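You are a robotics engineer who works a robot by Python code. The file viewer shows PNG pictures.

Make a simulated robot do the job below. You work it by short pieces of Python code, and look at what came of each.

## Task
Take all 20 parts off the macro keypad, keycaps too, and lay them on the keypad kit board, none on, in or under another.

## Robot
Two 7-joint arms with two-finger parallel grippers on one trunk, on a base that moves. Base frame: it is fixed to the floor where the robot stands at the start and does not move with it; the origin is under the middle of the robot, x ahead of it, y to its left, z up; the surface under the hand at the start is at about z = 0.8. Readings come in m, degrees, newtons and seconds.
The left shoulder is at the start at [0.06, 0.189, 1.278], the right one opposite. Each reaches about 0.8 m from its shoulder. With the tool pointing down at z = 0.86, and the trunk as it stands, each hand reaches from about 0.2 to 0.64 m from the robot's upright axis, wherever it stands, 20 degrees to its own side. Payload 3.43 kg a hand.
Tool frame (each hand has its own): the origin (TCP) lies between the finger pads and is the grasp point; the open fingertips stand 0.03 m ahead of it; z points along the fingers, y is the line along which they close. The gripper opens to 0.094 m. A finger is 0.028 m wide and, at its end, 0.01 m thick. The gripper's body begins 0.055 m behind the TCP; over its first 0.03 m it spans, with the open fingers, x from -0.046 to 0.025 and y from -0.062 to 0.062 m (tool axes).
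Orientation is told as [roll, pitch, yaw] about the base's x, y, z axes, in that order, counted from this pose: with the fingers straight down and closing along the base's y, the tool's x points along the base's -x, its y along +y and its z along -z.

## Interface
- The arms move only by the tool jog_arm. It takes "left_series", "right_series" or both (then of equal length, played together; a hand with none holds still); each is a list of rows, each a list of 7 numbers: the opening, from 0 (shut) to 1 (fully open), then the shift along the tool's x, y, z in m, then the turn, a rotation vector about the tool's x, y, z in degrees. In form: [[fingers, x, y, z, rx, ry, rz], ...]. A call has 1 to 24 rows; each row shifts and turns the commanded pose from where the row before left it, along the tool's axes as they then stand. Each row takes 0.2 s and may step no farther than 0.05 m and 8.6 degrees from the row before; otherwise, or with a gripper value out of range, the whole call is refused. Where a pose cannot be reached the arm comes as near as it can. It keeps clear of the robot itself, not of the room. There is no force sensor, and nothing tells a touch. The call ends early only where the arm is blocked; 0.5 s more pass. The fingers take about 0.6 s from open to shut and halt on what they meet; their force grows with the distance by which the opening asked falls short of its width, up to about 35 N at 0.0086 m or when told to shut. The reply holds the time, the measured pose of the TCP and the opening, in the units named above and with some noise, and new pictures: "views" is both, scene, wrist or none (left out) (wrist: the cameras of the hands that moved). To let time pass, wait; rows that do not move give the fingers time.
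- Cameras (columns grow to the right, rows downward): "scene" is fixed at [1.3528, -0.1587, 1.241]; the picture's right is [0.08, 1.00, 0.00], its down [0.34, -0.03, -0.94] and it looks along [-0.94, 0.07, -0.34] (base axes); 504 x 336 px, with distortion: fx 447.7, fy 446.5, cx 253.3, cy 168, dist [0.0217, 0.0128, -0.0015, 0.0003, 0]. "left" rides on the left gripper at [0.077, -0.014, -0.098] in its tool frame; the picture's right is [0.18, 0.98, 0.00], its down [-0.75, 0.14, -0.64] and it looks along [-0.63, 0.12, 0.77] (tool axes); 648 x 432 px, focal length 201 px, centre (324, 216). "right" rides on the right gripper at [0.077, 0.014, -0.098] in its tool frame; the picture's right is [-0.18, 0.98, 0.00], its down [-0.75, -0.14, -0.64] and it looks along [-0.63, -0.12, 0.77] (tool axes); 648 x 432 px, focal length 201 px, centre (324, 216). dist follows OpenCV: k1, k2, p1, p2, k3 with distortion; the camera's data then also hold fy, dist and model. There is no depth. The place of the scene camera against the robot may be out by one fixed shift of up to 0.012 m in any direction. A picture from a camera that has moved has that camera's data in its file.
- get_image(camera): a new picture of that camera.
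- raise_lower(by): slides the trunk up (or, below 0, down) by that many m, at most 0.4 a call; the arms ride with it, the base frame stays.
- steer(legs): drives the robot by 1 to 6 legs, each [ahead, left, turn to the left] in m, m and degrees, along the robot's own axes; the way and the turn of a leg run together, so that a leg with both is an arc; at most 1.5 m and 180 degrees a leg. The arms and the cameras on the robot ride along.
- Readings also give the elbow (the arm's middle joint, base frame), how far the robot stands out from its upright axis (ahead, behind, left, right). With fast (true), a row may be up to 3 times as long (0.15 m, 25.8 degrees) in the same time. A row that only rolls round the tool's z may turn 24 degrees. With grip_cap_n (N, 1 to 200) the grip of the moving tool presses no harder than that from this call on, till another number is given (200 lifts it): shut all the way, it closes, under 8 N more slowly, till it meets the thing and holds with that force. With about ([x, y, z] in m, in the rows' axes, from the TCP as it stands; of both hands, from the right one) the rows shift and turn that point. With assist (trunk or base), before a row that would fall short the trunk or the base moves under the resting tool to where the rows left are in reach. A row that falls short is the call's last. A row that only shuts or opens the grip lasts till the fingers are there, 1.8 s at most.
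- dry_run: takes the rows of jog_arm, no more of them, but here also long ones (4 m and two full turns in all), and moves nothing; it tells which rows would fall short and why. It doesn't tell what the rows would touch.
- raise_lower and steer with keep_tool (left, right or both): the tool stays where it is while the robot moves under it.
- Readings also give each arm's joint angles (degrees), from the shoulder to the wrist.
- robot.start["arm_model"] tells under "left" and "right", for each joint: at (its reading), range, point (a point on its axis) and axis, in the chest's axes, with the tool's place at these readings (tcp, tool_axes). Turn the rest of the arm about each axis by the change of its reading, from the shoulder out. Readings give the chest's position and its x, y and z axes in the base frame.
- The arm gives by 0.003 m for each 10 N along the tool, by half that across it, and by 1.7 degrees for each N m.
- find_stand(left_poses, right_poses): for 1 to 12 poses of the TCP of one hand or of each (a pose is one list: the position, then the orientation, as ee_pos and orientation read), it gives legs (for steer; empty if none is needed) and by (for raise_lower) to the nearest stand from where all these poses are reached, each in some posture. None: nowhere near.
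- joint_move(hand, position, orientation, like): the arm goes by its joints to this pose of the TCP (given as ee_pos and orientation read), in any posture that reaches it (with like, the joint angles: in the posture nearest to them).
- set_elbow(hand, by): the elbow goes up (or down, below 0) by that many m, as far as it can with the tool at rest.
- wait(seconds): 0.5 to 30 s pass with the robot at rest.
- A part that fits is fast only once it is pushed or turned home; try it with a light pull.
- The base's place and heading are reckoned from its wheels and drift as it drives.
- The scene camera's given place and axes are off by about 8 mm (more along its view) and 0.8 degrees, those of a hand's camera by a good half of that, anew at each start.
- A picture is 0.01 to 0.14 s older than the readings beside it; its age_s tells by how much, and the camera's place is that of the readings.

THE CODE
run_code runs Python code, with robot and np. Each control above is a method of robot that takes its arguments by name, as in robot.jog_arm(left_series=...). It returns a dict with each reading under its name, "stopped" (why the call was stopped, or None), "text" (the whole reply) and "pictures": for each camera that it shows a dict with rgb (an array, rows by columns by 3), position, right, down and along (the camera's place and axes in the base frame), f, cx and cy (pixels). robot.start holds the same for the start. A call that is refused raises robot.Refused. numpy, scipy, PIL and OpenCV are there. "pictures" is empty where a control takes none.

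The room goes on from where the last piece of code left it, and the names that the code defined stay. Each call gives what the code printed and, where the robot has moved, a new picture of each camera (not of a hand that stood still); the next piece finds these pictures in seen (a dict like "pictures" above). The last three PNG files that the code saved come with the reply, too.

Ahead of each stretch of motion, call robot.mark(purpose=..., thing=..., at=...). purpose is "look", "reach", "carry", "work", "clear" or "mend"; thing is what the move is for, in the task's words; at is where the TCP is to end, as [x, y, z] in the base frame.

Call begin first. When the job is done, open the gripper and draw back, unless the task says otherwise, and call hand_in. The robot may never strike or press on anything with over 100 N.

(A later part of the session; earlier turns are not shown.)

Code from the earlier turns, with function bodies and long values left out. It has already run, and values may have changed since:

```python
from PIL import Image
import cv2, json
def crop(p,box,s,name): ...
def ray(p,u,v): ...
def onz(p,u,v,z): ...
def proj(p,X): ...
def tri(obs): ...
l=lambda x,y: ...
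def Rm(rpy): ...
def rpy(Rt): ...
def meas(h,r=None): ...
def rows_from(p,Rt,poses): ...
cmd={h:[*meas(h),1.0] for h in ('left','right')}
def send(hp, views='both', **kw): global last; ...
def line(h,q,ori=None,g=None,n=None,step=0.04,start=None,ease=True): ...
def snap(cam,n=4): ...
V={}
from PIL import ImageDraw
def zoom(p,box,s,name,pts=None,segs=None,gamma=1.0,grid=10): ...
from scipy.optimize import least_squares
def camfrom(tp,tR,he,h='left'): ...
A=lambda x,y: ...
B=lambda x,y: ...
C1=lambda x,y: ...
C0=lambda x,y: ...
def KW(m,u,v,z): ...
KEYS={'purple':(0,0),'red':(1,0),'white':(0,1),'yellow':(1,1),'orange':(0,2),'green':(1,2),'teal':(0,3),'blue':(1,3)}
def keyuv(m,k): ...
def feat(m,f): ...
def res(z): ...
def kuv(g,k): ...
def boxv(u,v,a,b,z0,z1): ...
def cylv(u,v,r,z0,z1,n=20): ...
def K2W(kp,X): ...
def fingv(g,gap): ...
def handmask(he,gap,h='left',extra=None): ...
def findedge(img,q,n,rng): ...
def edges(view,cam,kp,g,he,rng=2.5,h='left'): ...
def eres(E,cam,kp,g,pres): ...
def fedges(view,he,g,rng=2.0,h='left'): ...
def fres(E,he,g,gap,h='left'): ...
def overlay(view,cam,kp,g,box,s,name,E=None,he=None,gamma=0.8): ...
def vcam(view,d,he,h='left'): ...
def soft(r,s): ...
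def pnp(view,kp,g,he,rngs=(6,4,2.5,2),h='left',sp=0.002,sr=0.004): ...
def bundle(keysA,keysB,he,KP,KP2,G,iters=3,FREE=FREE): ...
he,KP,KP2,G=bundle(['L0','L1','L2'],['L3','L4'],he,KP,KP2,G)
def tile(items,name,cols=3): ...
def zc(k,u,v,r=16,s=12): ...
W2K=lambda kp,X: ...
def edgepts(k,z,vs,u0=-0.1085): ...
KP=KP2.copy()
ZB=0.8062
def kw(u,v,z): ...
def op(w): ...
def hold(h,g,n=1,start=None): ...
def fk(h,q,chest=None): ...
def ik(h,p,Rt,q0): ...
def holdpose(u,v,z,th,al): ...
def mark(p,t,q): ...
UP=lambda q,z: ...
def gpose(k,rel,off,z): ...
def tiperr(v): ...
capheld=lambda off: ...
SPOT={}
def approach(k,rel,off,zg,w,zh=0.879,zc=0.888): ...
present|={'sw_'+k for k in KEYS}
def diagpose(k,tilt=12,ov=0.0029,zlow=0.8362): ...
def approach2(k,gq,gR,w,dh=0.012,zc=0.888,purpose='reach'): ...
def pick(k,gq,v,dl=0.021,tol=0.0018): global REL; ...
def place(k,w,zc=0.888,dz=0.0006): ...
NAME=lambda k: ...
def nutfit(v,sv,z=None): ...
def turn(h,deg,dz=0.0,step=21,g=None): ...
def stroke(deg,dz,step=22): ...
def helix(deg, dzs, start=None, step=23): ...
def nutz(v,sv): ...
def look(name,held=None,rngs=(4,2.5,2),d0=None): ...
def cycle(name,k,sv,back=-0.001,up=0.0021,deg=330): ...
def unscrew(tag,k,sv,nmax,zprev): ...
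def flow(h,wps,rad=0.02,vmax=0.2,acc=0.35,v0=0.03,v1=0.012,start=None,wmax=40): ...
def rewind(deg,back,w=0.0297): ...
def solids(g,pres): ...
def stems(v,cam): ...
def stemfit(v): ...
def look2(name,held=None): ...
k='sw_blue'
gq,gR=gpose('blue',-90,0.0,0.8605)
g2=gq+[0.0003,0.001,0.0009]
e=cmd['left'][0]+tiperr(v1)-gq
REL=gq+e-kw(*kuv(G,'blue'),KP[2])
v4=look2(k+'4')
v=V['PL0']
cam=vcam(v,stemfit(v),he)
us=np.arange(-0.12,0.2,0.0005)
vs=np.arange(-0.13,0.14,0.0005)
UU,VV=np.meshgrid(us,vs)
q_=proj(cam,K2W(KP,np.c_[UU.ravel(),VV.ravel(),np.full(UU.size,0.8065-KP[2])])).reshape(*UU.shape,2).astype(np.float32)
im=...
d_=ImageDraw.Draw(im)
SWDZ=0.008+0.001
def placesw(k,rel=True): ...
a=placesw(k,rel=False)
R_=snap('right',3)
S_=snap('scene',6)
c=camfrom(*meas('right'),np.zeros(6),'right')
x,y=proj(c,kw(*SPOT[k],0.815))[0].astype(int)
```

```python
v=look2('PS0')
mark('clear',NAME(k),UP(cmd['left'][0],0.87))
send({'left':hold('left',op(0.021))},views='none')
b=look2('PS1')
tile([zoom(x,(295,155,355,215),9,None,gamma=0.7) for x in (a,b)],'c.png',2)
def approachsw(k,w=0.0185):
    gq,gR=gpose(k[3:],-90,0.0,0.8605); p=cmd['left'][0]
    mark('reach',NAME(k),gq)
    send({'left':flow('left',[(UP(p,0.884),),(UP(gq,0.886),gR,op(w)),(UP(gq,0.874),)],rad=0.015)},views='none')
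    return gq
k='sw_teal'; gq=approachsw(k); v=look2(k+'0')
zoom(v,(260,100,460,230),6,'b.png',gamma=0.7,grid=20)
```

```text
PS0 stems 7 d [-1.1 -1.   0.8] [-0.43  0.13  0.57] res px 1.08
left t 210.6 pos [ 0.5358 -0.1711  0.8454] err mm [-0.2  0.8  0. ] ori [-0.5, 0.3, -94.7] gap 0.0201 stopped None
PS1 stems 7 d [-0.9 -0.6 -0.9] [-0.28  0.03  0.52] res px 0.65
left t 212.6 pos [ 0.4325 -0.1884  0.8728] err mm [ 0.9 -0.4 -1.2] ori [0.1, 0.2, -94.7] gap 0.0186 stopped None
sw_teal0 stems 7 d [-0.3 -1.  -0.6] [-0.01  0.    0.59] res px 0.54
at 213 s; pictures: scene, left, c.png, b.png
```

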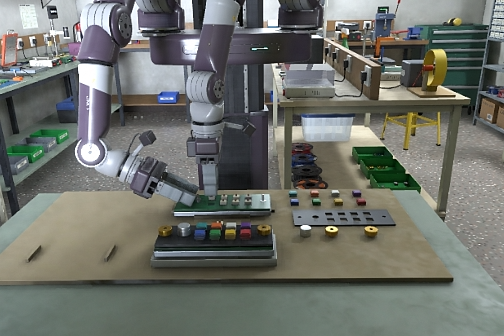

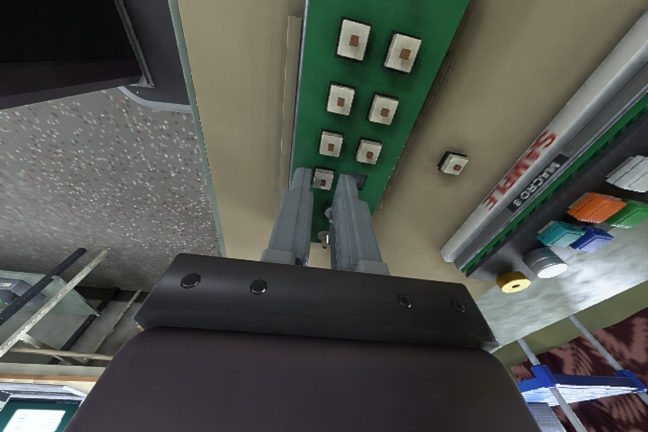

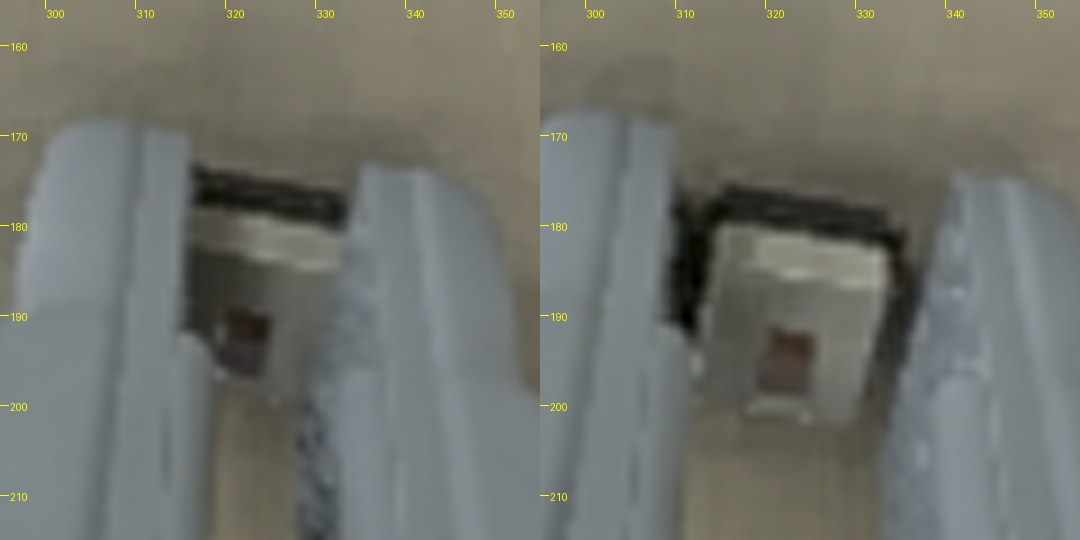

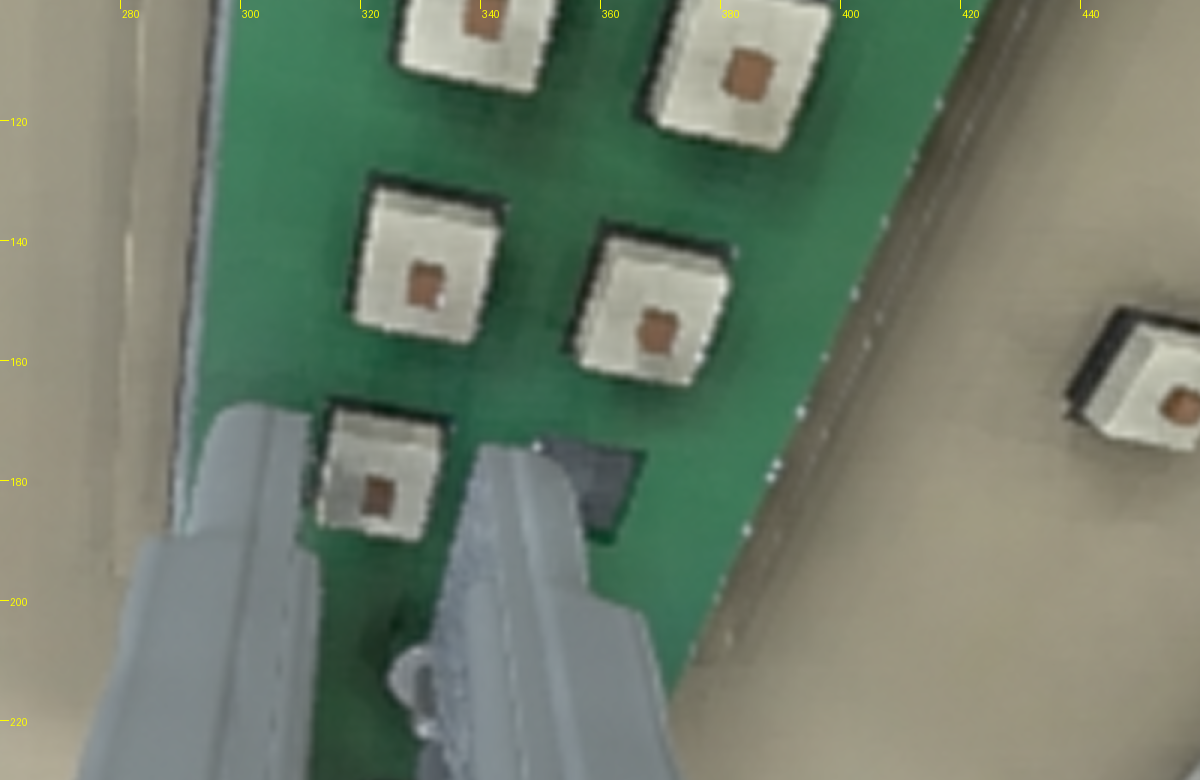

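```python
SWDZ=0.0102
def picksw(k,gq,v,tol=0.002):
    global REL
    g2=gq-tiperr(v)
    send({'left':flow('left',[(g2+[0,0,0.008],),(g2,)],rad=0.003,vmax=0.035)},views='none')
    v1=look2(k+'1'); e=cmd['left'][0]+tiperr(v1)-gq; print('tip error mm',np.round(e*1e3,1))
    if np.abs(e).max()>tol:
        zoom(v1,(260,100,400,220),9,'b.png',gamma=0.7); raise RuntimeError('off target')
    REL=gq+e-kw(*kuv(G,k[3:]),KP[2])
    mark('work',NAME(k),g2+[0,0,0.027])
    send({'left':hold('left',0.0)},views='none')
    v2=snap('left',2)
    send({'left':flow('left',[(g2+[0,0,0.027],)],vmax=0.03,acc=0.08,v0=0.008,v1=0.02)})
    present.discard(k)
    v3=snap('left',2); R_=snap('right',2); S_=snap('scene',4)
    tile([zoom(x,(285,130,365,220),6,None,gamma=0.7) for x in (v1,v2,v3)]+[zoom(R_,(280,60,376,180),4.5,None,gamma=0.7),zoom(S_,(180,160,276,226),5,None,gamma=0.7)],'a.png',3)
picksw(k,gq,v)
```

```text
left t 214.2 pos [ 0.434  -0.1879  0.8628] err mm [ 2.1 -0.9  1.7] ori [0.0, 0.2, -94.8] gap 0.0186 stopped None
sw_teal1 stems 7 d [ 0.5 -0.8  0.6] [-0.02 -0.    0.54] res px 0.81
tip error mm [0.8 0.1 1.2]
left t 215.0 pos [ 0.4338 -0.1875  0.8627] err mm [ 1.9 -0.5  1.6] ori [0.0, 0.2, -94.8] gap 0.012 stopped None
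left t 216.4 pos [ 0.4331 -0.1861  0.8887] err mm [1.2 0.9 0.6] ori [0.0, 0.3, -94.8] gap 0.012 stopped None
at 216 s; pictures: scene, left, a.png
```

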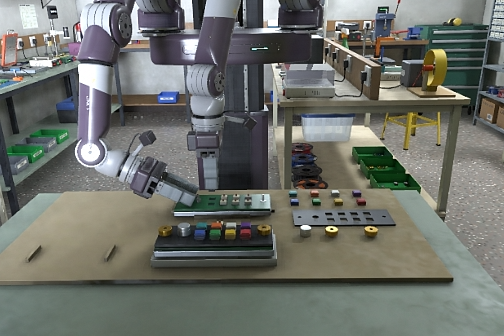

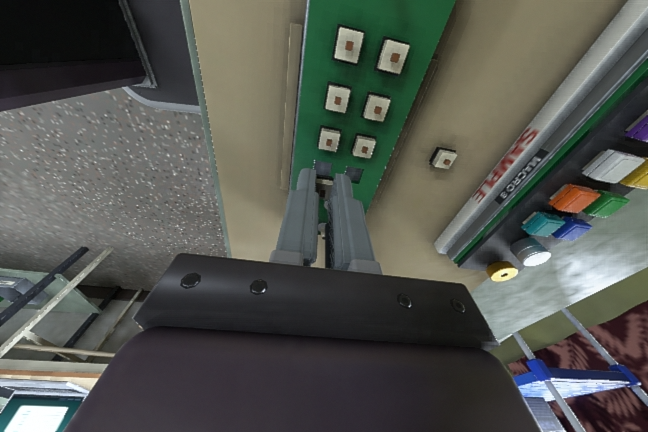

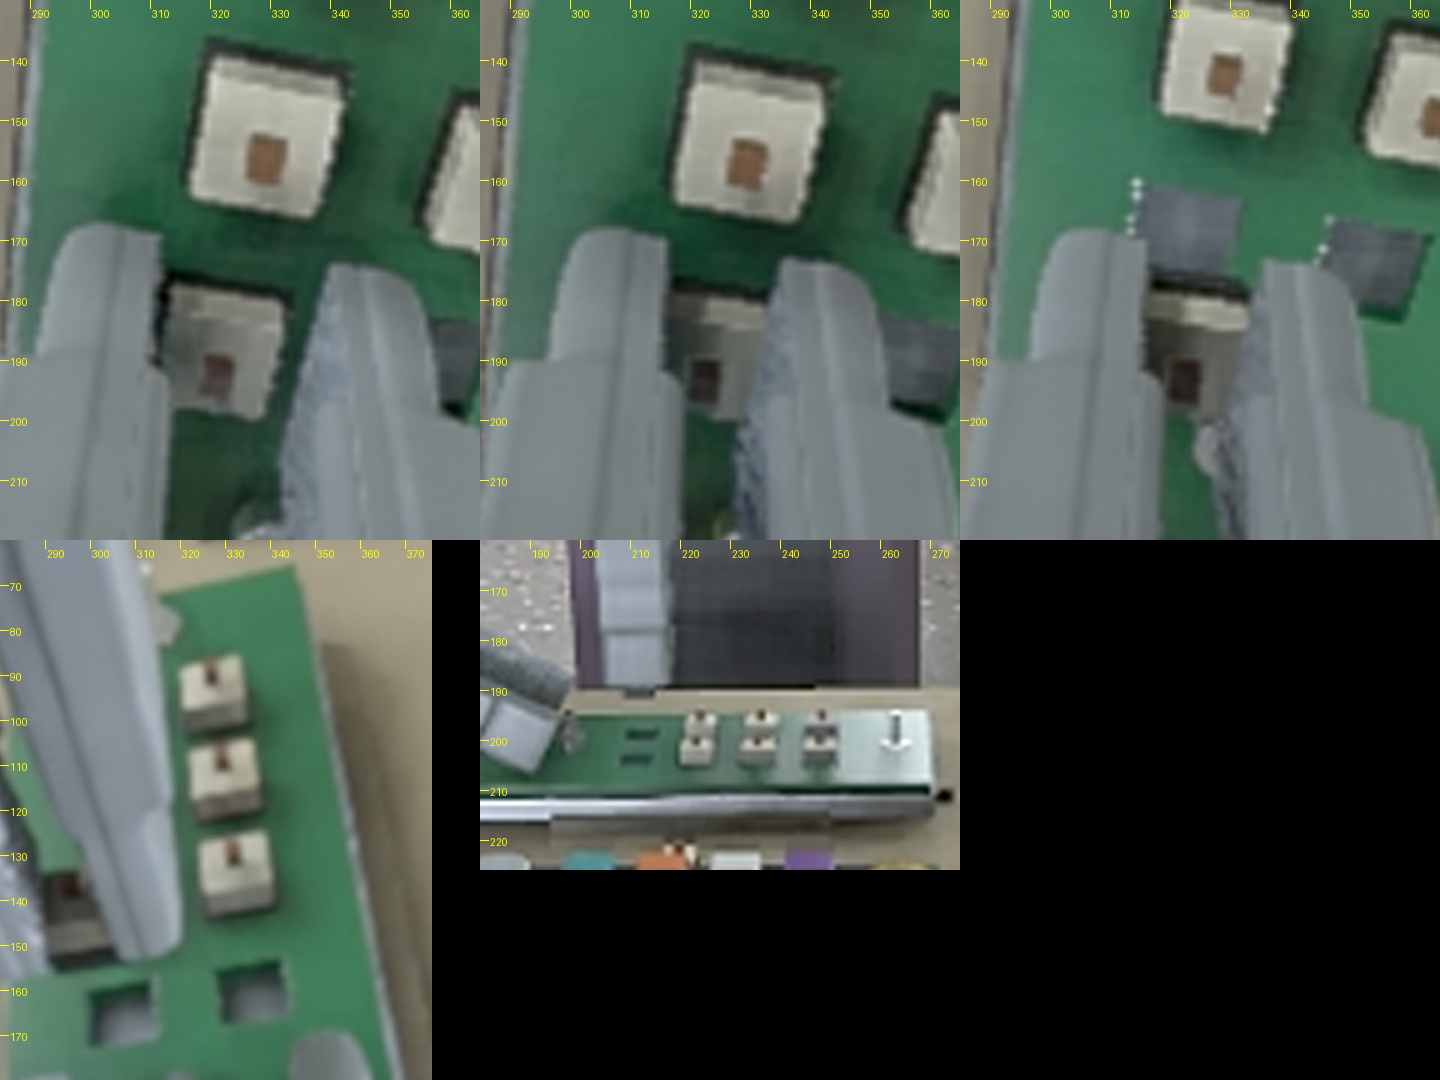

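```python
placesw(k)
k='sw_orange'; gq=approachsw(k,0.0172); v=look2(k+'0'); picksw(k,gq,v)
```

```text
left t 218.0 pos [ 0.3739 -0.1562  0.8465] err mm [ 1.5  0.7 -0.5] ori [-0.2, 0.3, -94.8] gap 0.012 stopped None
left t 218.5 pos [ 0.3735 -0.1559  0.8461] err mm [ 1.1  1.  -0.9] ori [-0.2, 0.3, -94.9] gap 0.0201 stopped None
left t 220.6 pos [ 0.4349 -0.159   0.8721] err mm [ 0.9  2.1 -1.9] ori [0.1, 0.1, -94.7] gap 0.0173 stopped None
sw_orange0 stems 5 d [ 0.1  0.5 -2. ] [-0.01  0.02  0.5 ] res px 0.58
left t 221.4 pos [ 0.4344 -0.1586  0.8614] err mm [ 0.5  3.  -1.1] ori [0.1, 0.1, -94.7] gap 0.0173 stopped None
sw_orange1 stems 5 d [ 0.1  0.6 -1.1] [-0.02  0.02  0.61] res px 1.7
tip error mm [-0.1  0.1  0.9]
left t 222.0 pos [ 0.4341 -0.1582  0.8619] err mm [ 0.2  3.4 -0.6] ori [0.1, 0.1, -94.7] gap 0.012 stopped None
left t 223.6 pos [ 0.4344 -0.1609  0.8899] err mm [0.5 0.7 0.4] ori [0.1, 0.1, -94.7] gap 0.012 stopped None
at 224 s; pictures: scene, left, c.png, a.png
```

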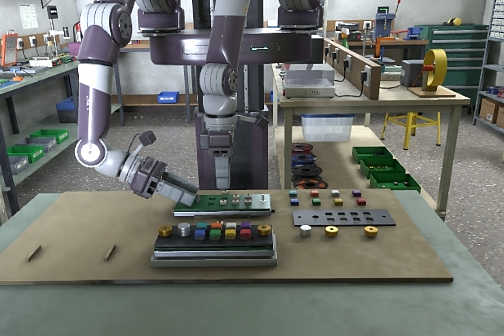

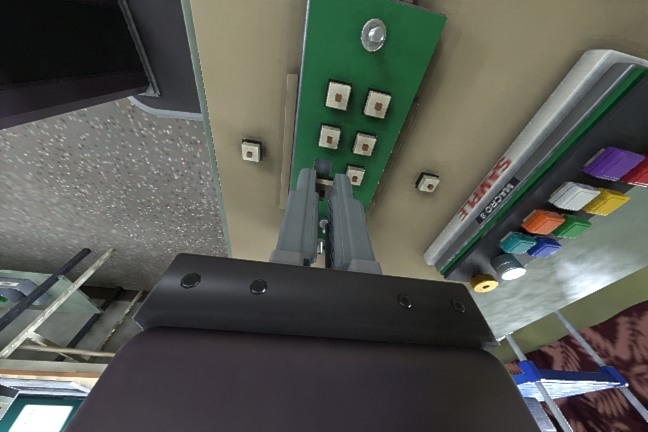

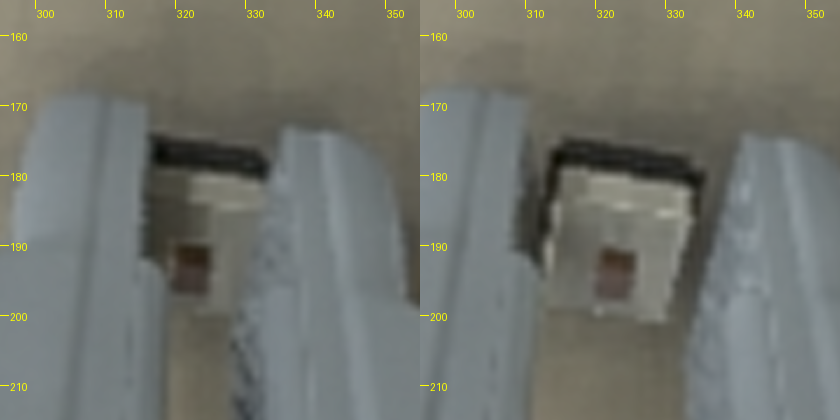

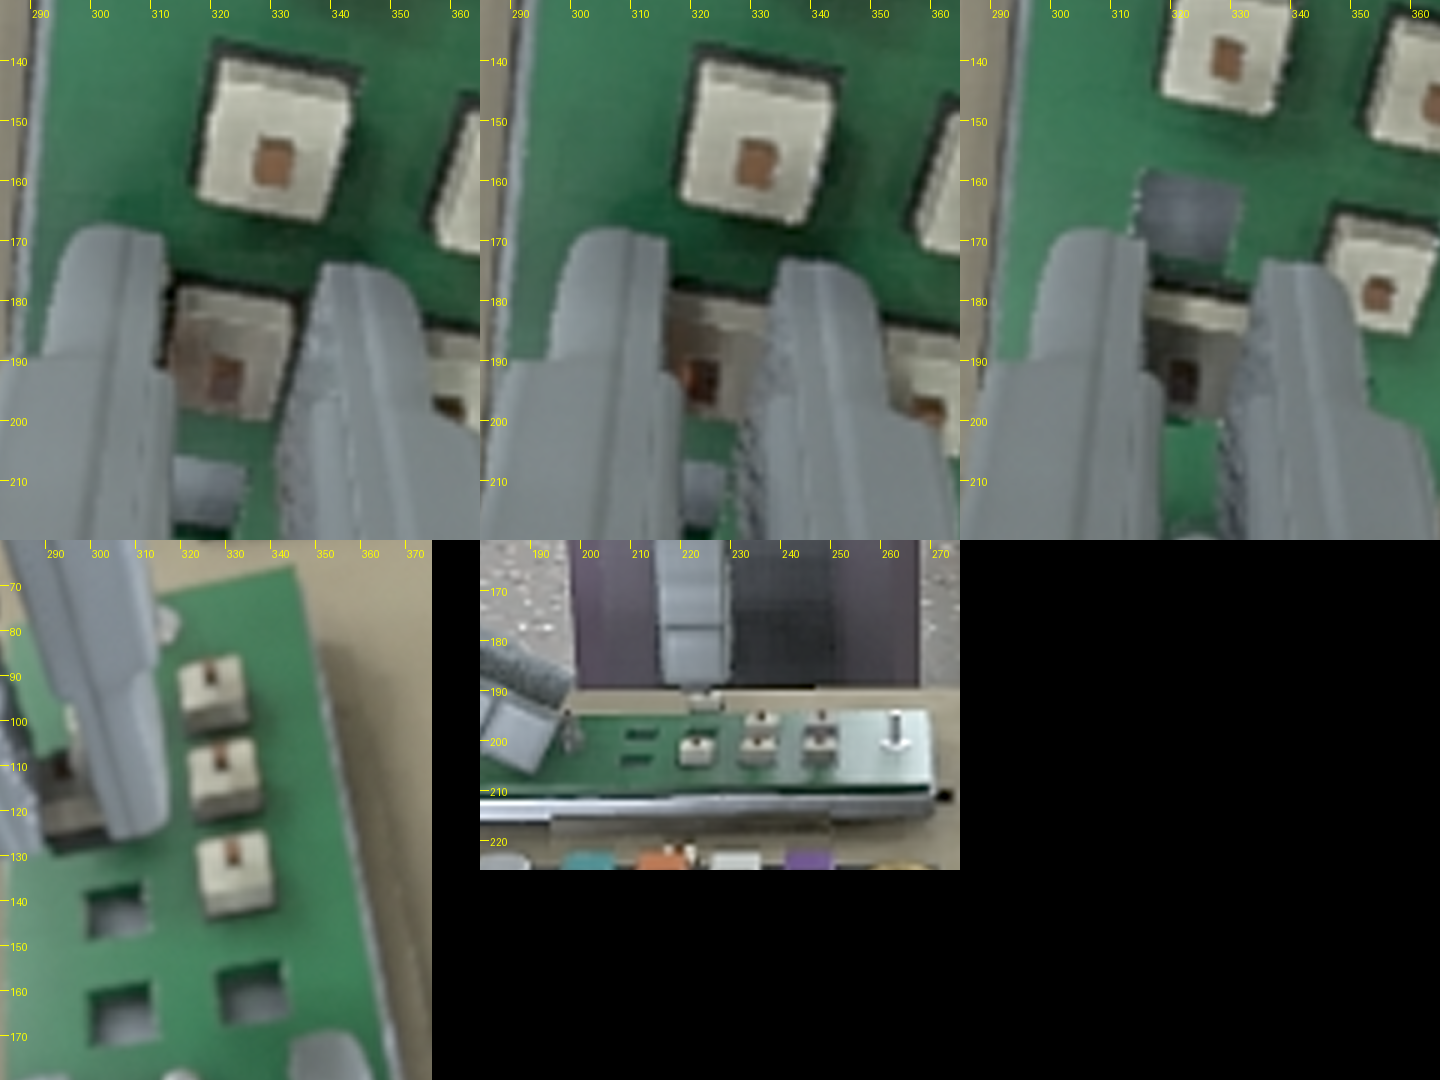

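```python
def stemfit(v):
    d0=np.r_[(v['meas'][0]-v['tcp'][0])*0.6+[-0.0003,-0.0008,-0.0002],0,0,np.radians(0.5)]; d=d0.copy()
    for it in range(2):
        O=stems(v,vcam(v,d,he))
        if not O: print('no stems'); return d
        f=lambda d:np.r_[((proj(vcam(v,d,he),np.array([o[1] for o in O]))-np.array([o[2] for o in O]))/0.25).ravel(),(d-d0)[:3]/0.001,(d-d0)[3:]/0.002]
        s=least_squares(f,d,x_scale=1e-3,loss='soft_l1'); d=s.x
    print('stems',len(O),'d',np.round(d[:3]*1e3,1),np.round(np.degrees(d[3:]),2),'res px',np.abs(s.fun[:-6]*0.25).max().round(2))
    return d
def approachsw(k,w=0.0185):
    gq,gR=gpose(k[3:],-90.4,0.0,0.8612); p=cmd['left'][0]
    mark('reach',NAME(k),gq)
    send({'left':flow('left',[(UP(p,0.884),),(UP(gq,0.886),gR,op(w)),(UP(gq,0.875),)],rad=0.015)},views='none')
    return gq
placesw(k)
k='sw_green'; gq=approachsw(k,0.0185); v=look2(k+'0'); picksw(k,gq,v)
```

```text
left t 225.5 pos [ 0.3751 -0.1222  0.8464] err mm [ 0.4 -0.2 -0.3] ori [0.1, 0.1, -94.7] gap 0.012 stopped None
left t 226.0 pos [ 0.3741 -0.1213  0.8463] err mm [-0.6  0.7 -0.4] ori [0.1, 0.1, -94.7] gap 0.0201 stopped None
left t 227.9 pos [ 0.4599 -0.1628  0.877 ] err mm [-1.   0.7  2. ] ori [-0.2, 0.2, -95.2] gap 0.0181 stopped None
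sw_green0 stems 5 d [-0.5 -0.3  0.4] [0.01 0.01 0.53] res px 0.64
left t 228.7 pos [ 0.46   -0.1633  0.8614] err mm [-1.4 -0.   0.6] ori [-0.2, 0.1, -95.2] gap 0.0181 stopped None
sw_green1 stems 5 d [-0.6 -1.2  0. ] [0.   0.01 0.54] res px 0.63
tip error mm [-0.1 -0.9 -0.4]
left t 229.3 pos [ 0.4596 -0.1628  0.8619] err mm [-1.8  0.5  1.1] ori [-0.2, 0.2, -95.2] gap 0.0123 stopped None
left t 231.0 pos [ 0.4605 -0.1623  0.8871] err mm [-0.9  1.  -0.7] ori [-0.1, 0.1, -95.2] gap 0.0123 stopped None
at 231 s; pictures: scene, left, c.png, a.png
```

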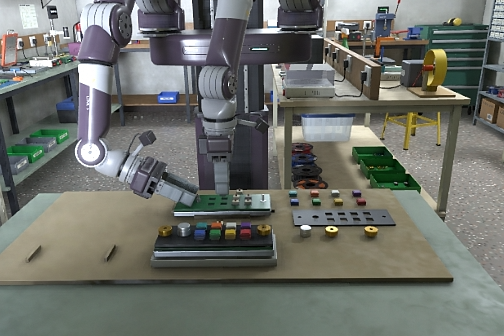

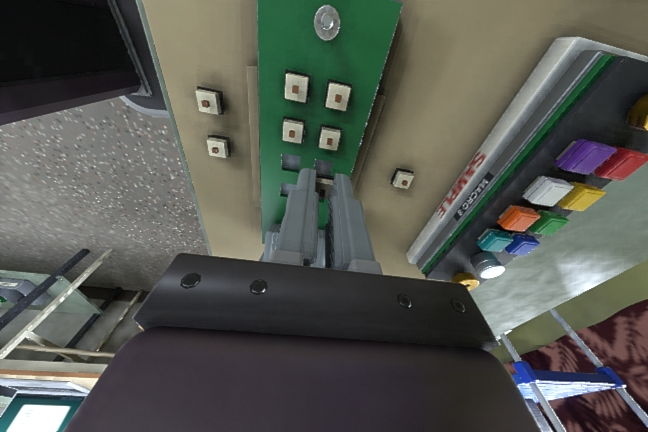

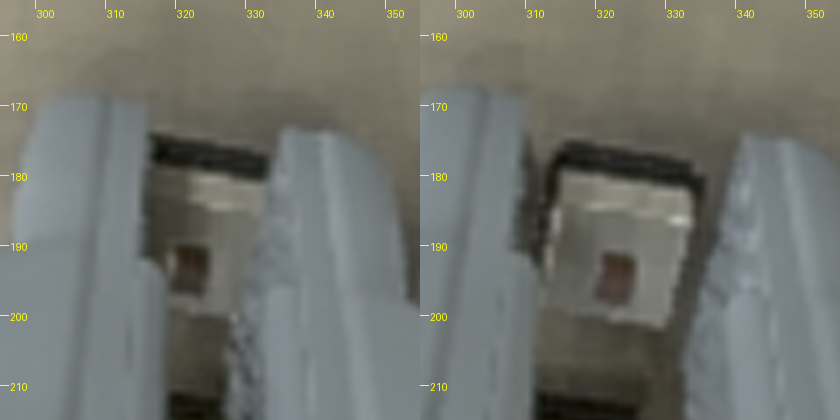

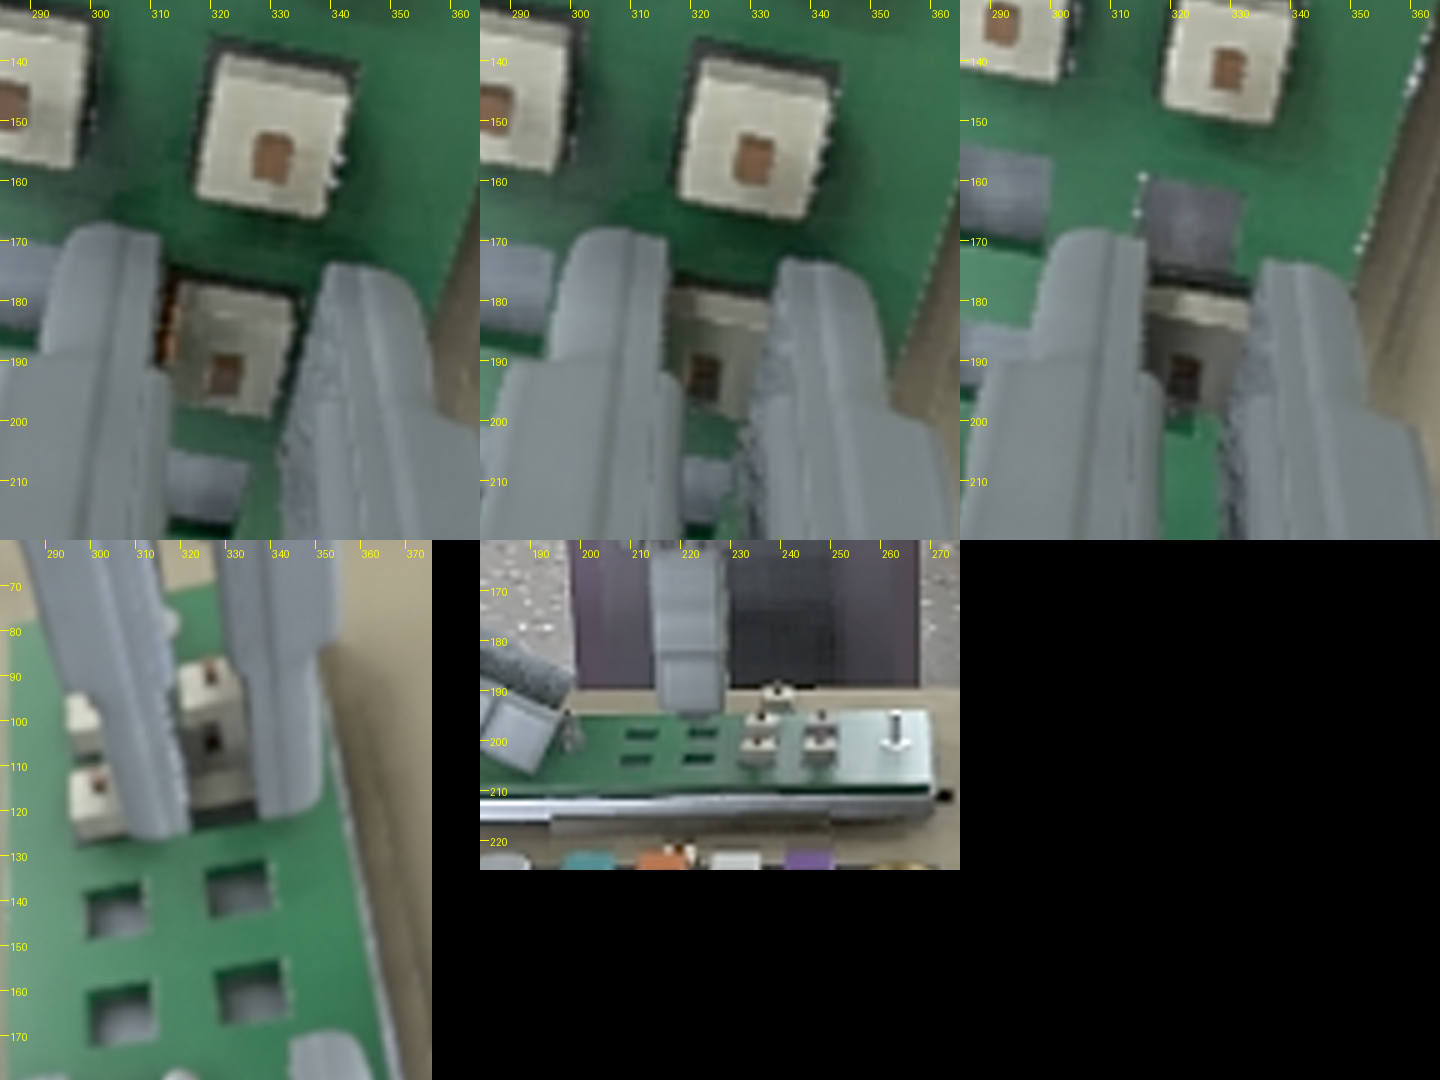

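```python
def keyend(S_):
    # row of the bright-to-dark edge at the circuit board's left back corner, in the scene picture
    a=np.asarray(S_['rgb'],float)[204:216,255:267].mean((1,2)); g=np.clip(a[:-1]-a[1:],0,None); i=np.argmax(g); lo=max(i-1,0)
    return 205+(g[lo:i+2]*np.arange(lo,lo+len(g[lo:i+2]))).sum()/g[lo:i+2].sum()
def picksw(k,gq,v,tol=0.002):
    global REL
    g2=gq-tiperr(v)
    send({'left':flow('left',[(g2+[0,0,0.008],),(g2,)],rad=0.003,vmax=0.035)},views='none')
    v1=look2(k+'1'); e=cmd['left'][0]+tiperr(v1)-gq; print('tip error mm',np.round(e*1e3,1))
    if np.abs(e).max()>tol:
        zoom(v1,(260,100,400,220),9,'b.png',gamma=0.7); raise RuntimeError('off target')
    REL=gq+e-kw(*kuv(G,k[3:]),KP[2])
    mark('work',NAME(k),g2+[0,0,0.027])
    send({'left':hold('left',0.0)},views='none')
    v2=snap('left',2); Sa=snap('scene',4)
    send({'left':line('left',g2+[0,0,0.007],n=3,ease=False)},views='none')
    Sb=snap('scene',4); print('keypad end row',keyend(Sa),keyend(Sb))
    if keyend(Sa)-keyend(Sb)>0.5:
        tile([zoom(x,(180,170,280,226),10,None,gamma=0.7) for x in (Sa,Sb)],'b.png',1); raise RuntimeError('keypad lifts')
    send({'left':flow('left',[(g2+[0,0,0.027],)],vmax=0.04,v0=0.02,v1=0.02)})
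    present.discard(k)
    v3=snap('left',2); R_=snap('right',2); S_=snap('scene',4)
    tile([zoom(x,(285,130,365,220),6,None,gamma=0.7) for x in (v1,v2,v3)]+[zoom(R_,(280,60,376,180),4.5,None,gamma=0.7),zoom(S_,(180,160,276,226),5,None,gamma=0.7)],'a.png',3)
placesw(k)
k='sw_yellow'; gq=approachsw(k,0.0172); v=look2(k+'0'); picksw(k,gq,v)
```

```text
left t 232.9 pos [ 0.5409 -0.1361  0.8461] err mm [ 0.9  1.8 -0. ] ori [-0.1, 0.2, -95.2] gap 0.0123 stopped None
left t 233.4 pos [ 0.5408 -0.1356  0.8442] err mm [ 0.8  2.3 -1.9] ori [-0.2, 0.1, -95.2] gap 0.02 stopped None
left t 235.1 pos [ 0.4633 -0.1354  0.8731] err mm [-0.   1.3 -1.9] ori [0.1, 0.1, -95.2] gap 0.0171 stopped None
sw_yellow0 stems 3 d [-0.8  0.4 -1.5] [0.01 0.01 0.52] res px 0.19
left t 236.0 pos [ 0.4636 -0.1361  0.8626] err mm [-0.5  1.  -0.1] ori [0.1, 0.1, -95.2] gap 0.0171 stopped None
sw_yellow1 stems 3 d [-1.  -0.6 -0.3] [0.01 0.   0.51] res px 0.18
tip error mm [-0.2 -0.9  1.2]
left t 236.5 pos [ 0.464  -0.1357  0.8621] err mm [-0.1  1.4 -0.6] ori [0.0, 0.1, -95.2] gap 0.012 stopped None
left t 237.5 pos [ 0.4644 -0.135   0.87  ] err mm [0.3 2.1 0.3] ori [0.1, 0.1, -95.2] gap 0.012 stopped None
keypad end row 208.7320689194604 208.72440875397106
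left t 238.7 pos [ 0.4646 -0.1365  0.8897] err mm [0.5 0.6 0. ] ori [0.0, 0.1, -95.2] gap 0.012 stopped None
at 239 s; pictures: scene, left, c.png, a.png
```

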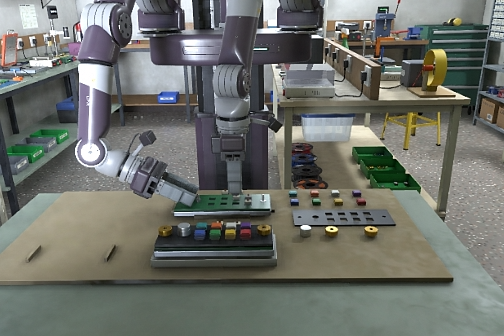

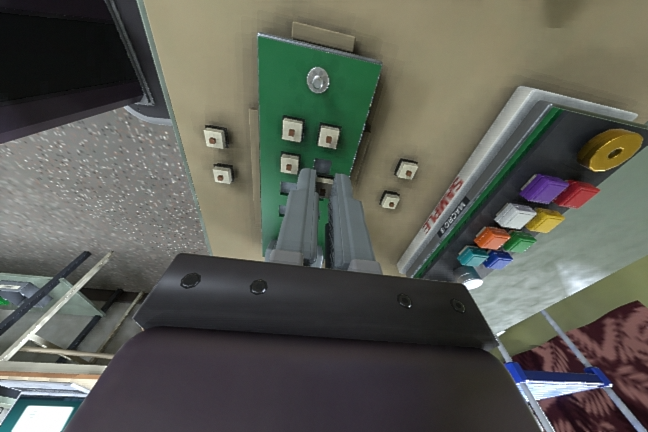

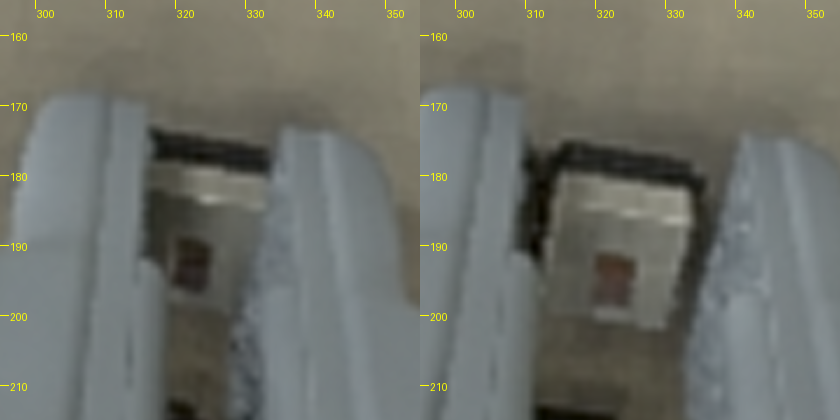

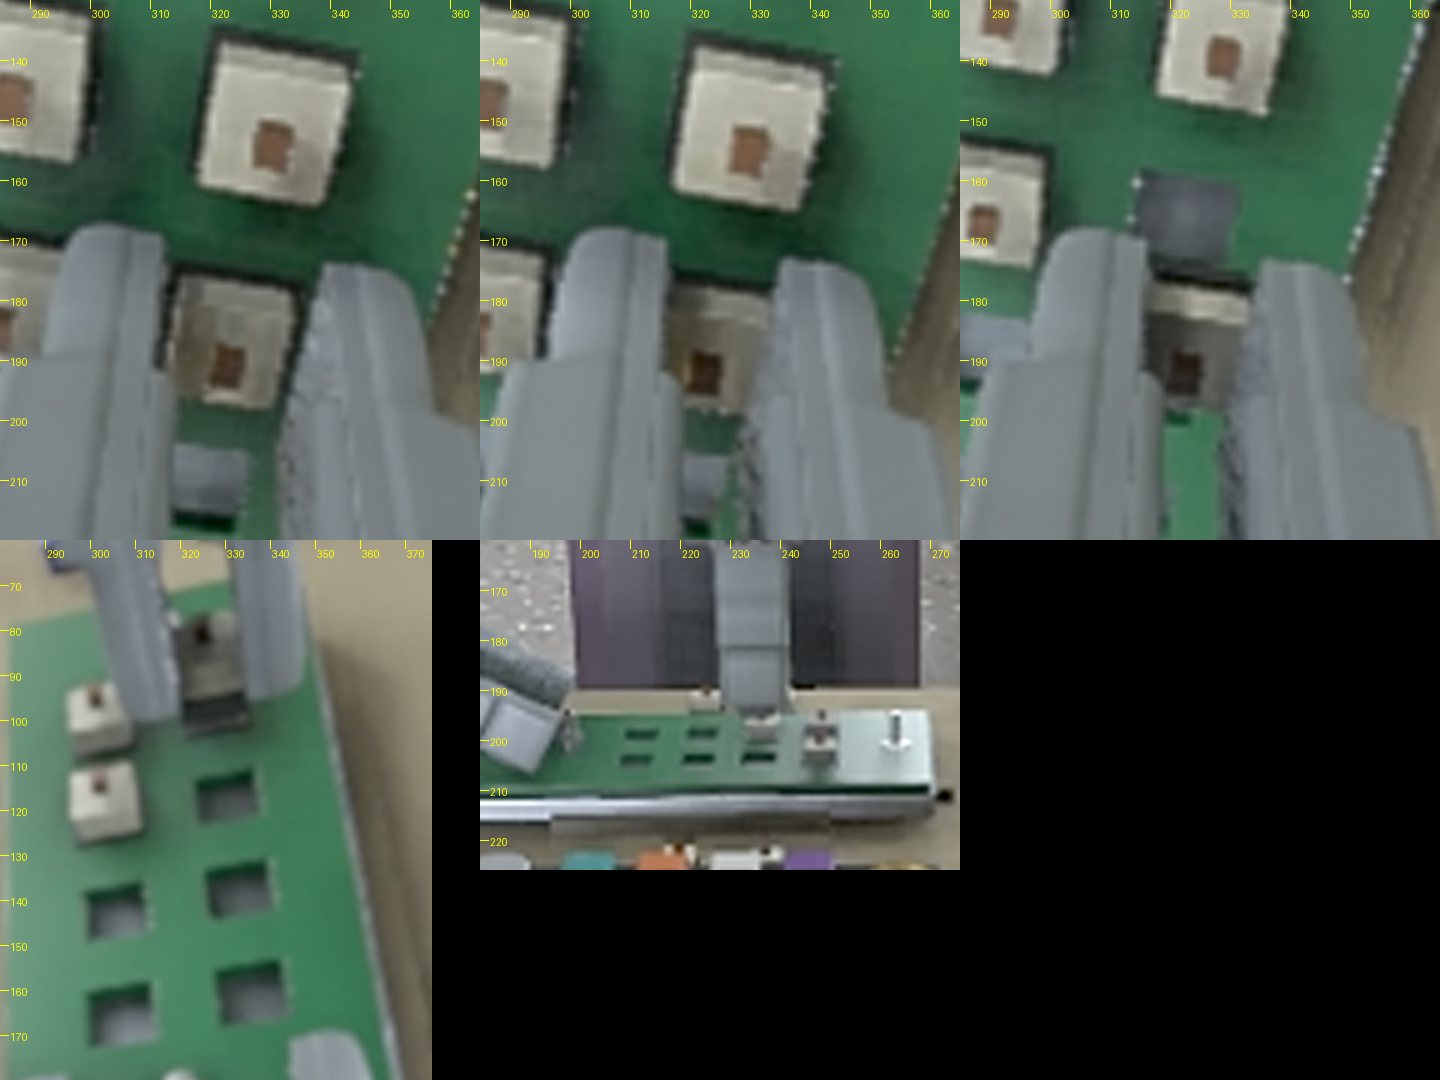

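```python
SWDZ=0.0106
placesw(k)
k='sw_white'; gq=approachsw(k,0.0185); v=look2(k+'0'); picksw(k,gq,v)
```

```text
left t 240.6 pos [ 0.5425 -0.1026  0.848 ] err mm [-0.5  0.5 -0.1] ori [0.1, 0.1, -95.2] gap 0.012 stopped None
left t 241.3 pos [ 0.5433 -0.1027  0.8477] err mm [ 0.3  0.4 -0.4] ori [0.1, 0.1, -95.2] gap 0.0198 stopped None
left t 243.4 pos [ 0.4371 -0.1336  0.8756] err mm [0.6 0.7 0.6] ori [-0.3, 0.2, -95.1] gap 0.0186 stopped None
sw_white0 stems 3 d [-0.2 -0.3  0.8] [ 0.   -0.    0.49] res px 0.13
left t 244.4 pos [ 0.4359 -0.1335  0.8601] err mm [-0.8  0.5 -0.3] ori [-0.3, 0.2, -95.1] gap 0.0186 stopped None
sw_white1 stems 3 d [-1.1 -0.4  0. ] [ 0.  -0.   0.5] res px 0.1
tip error mm [-0.9 -0.1 -0.8]
left t 245.0 pos [ 0.4364 -0.1339  0.8604] err mm [-0.3  0.1  0. ] ori [-0.3, 0.1, -95.2] gap 0.012 stopped None
left t 246.0 pos [ 0.4363 -0.134   0.8671] err mm [-0.4 -0.  -0.3] ori [-0.4, 0.2, -95.1] gap 0.012 stopped None
keypad end row 208.72603399929898 208.7625693481276
left t 246.9 pos [ 0.4364 -0.1316  0.887 ] err mm [-0.3  2.4 -0.4] ori [-0.4, 0.2, -95.2] gap 0.012 stopped None
at 247 s; pictures: scene, left, c.png, a.png
```

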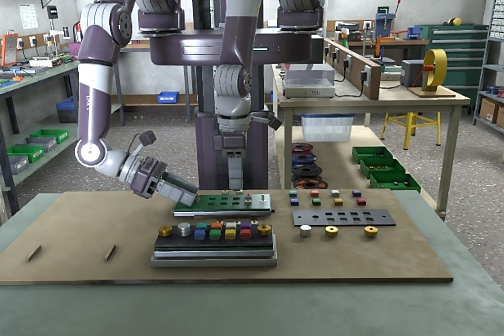

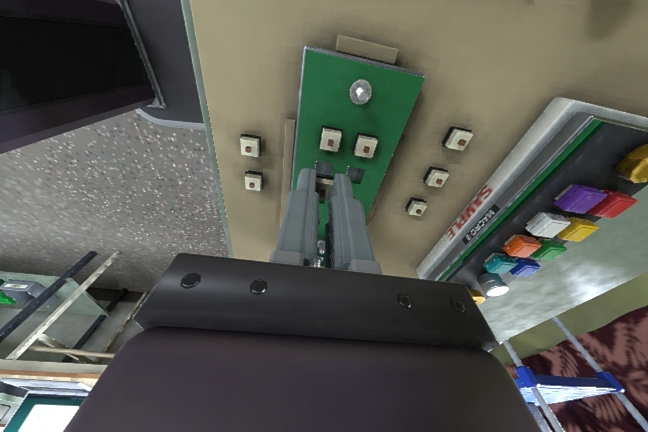

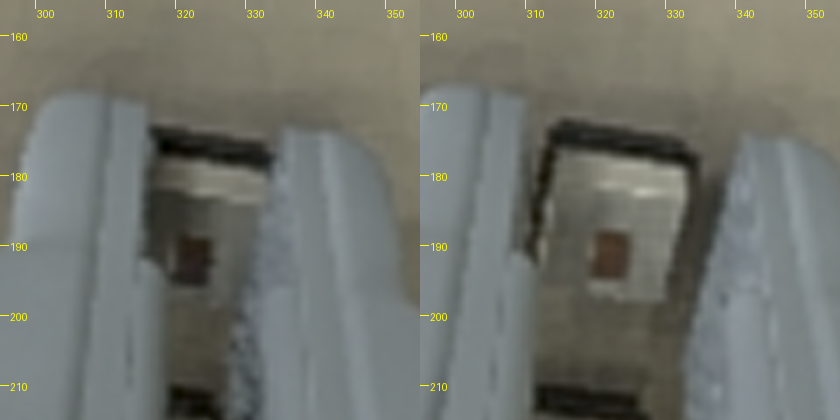

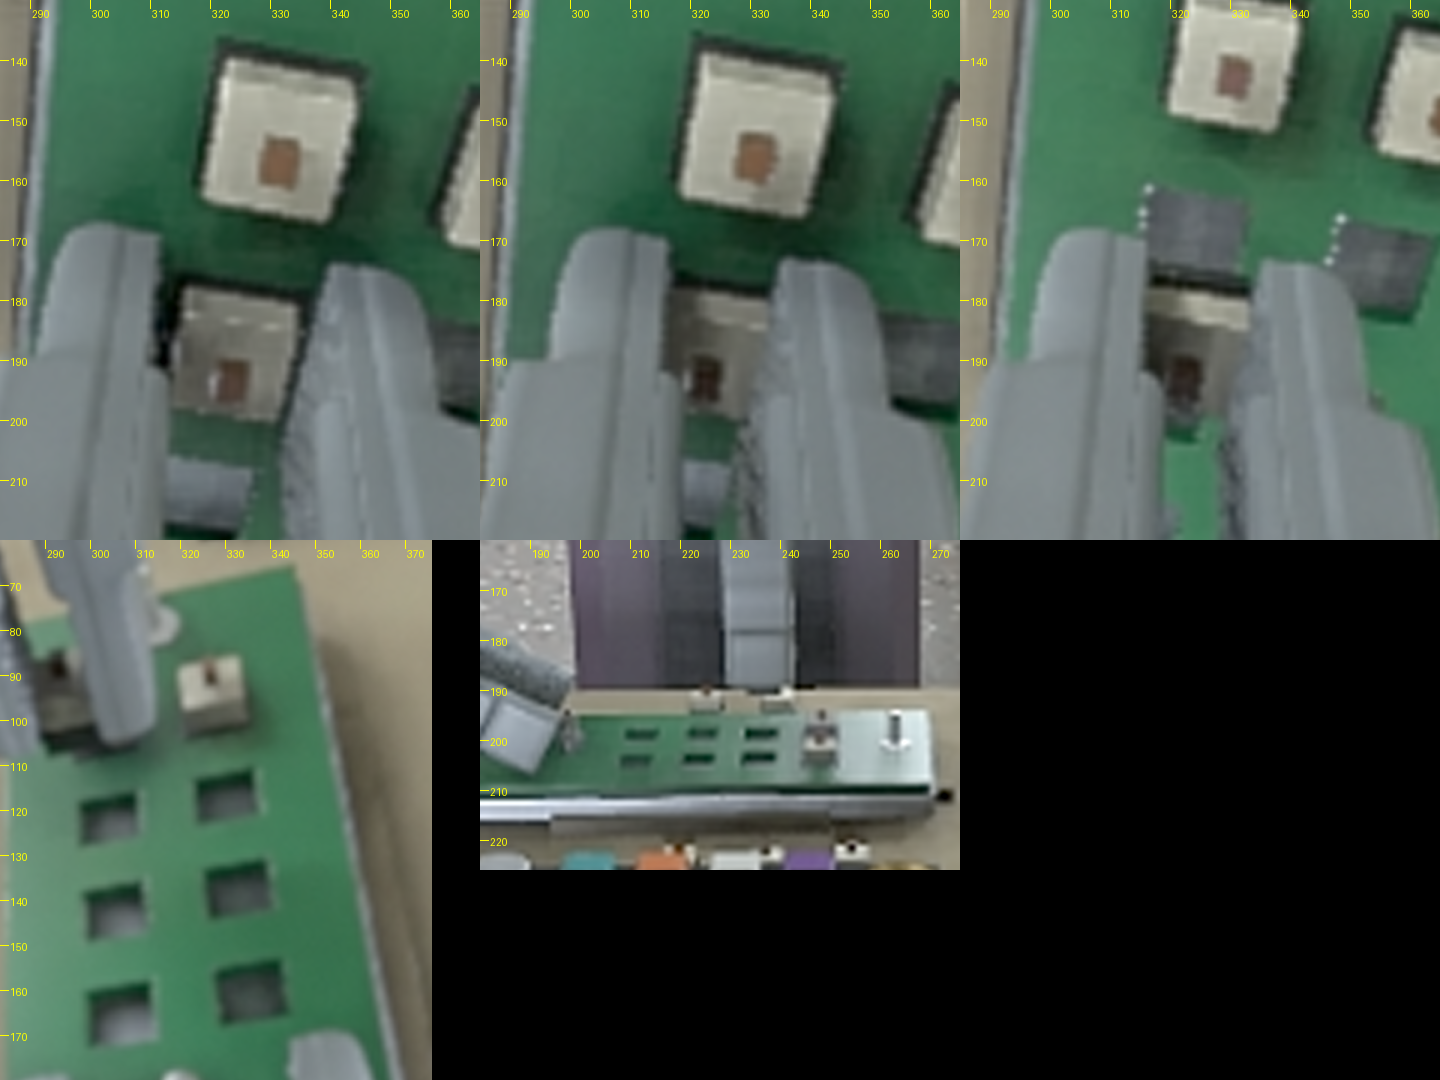

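```python
SWDZ=0.0104
placesw(k)
k='sw_purple'; gq=approachsw(k,0.0172); v=look2(k+'0'); picksw(k,gq,v)
```

```text
left t 248.6 pos [ 0.3772 -0.0879  0.8467] err mm [ 0.2 -0.5  0.7] ori [-0.4, 0.2, -95.2] gap 0.012 stopped None
left t 249.4 pos [ 0.3773 -0.0877  0.8465] err mm [ 0.3 -0.3  0.5] ori [-0.5, 0.2, -95.1] gap 0.0199 stopped None
left t 251.1 pos [ 0.4392 -0.1068  0.874 ] err mm [ 0.3  0.6 -1. ] ori [-0.3, 0.0, -95.2] gap 0.017 stopped None
sw_purple0 stems 1 d [-0.3 -1.3 -0.4] [-0.01  0.    0.5 ] res px 0.03
left t 252.0 pos [ 0.4402 -0.105   0.8603] err mm [ 1.   1.1 -1.3] ori [-0.3, 0.0, -95.2] gap 0.017 stopped None
sw_purple1 stems 1 d [-0.4 -0.3 -0.9] [-0.   0.   0.5] res px 0.03
tip error mm [-0.1  1.  -0.5]
left t 252.7 pos [ 0.4404 -0.1052  0.8605] err mm [ 1.2  0.9 -1.1] ori [-0.3, 0.0, -95.2] gap 0.0121 stopped None
left t 253.9 pos [ 0.4396 -0.1058  0.8669] err mm [ 0.4  0.3 -1.7] ori [-0.2, 0.0, -95.2] gap 0.0121 stopped None
keypad end row 208.7422771403354 208.72402105075372
left t 254.9 pos [ 0.438  -0.1048  0.8872] err mm [-1.2  1.3 -1.4] ori [-0.3, 0.1, -95.2] gap 0.0121 stopped None
at 255 s; pictures: scene, left, c.png, a.png
```

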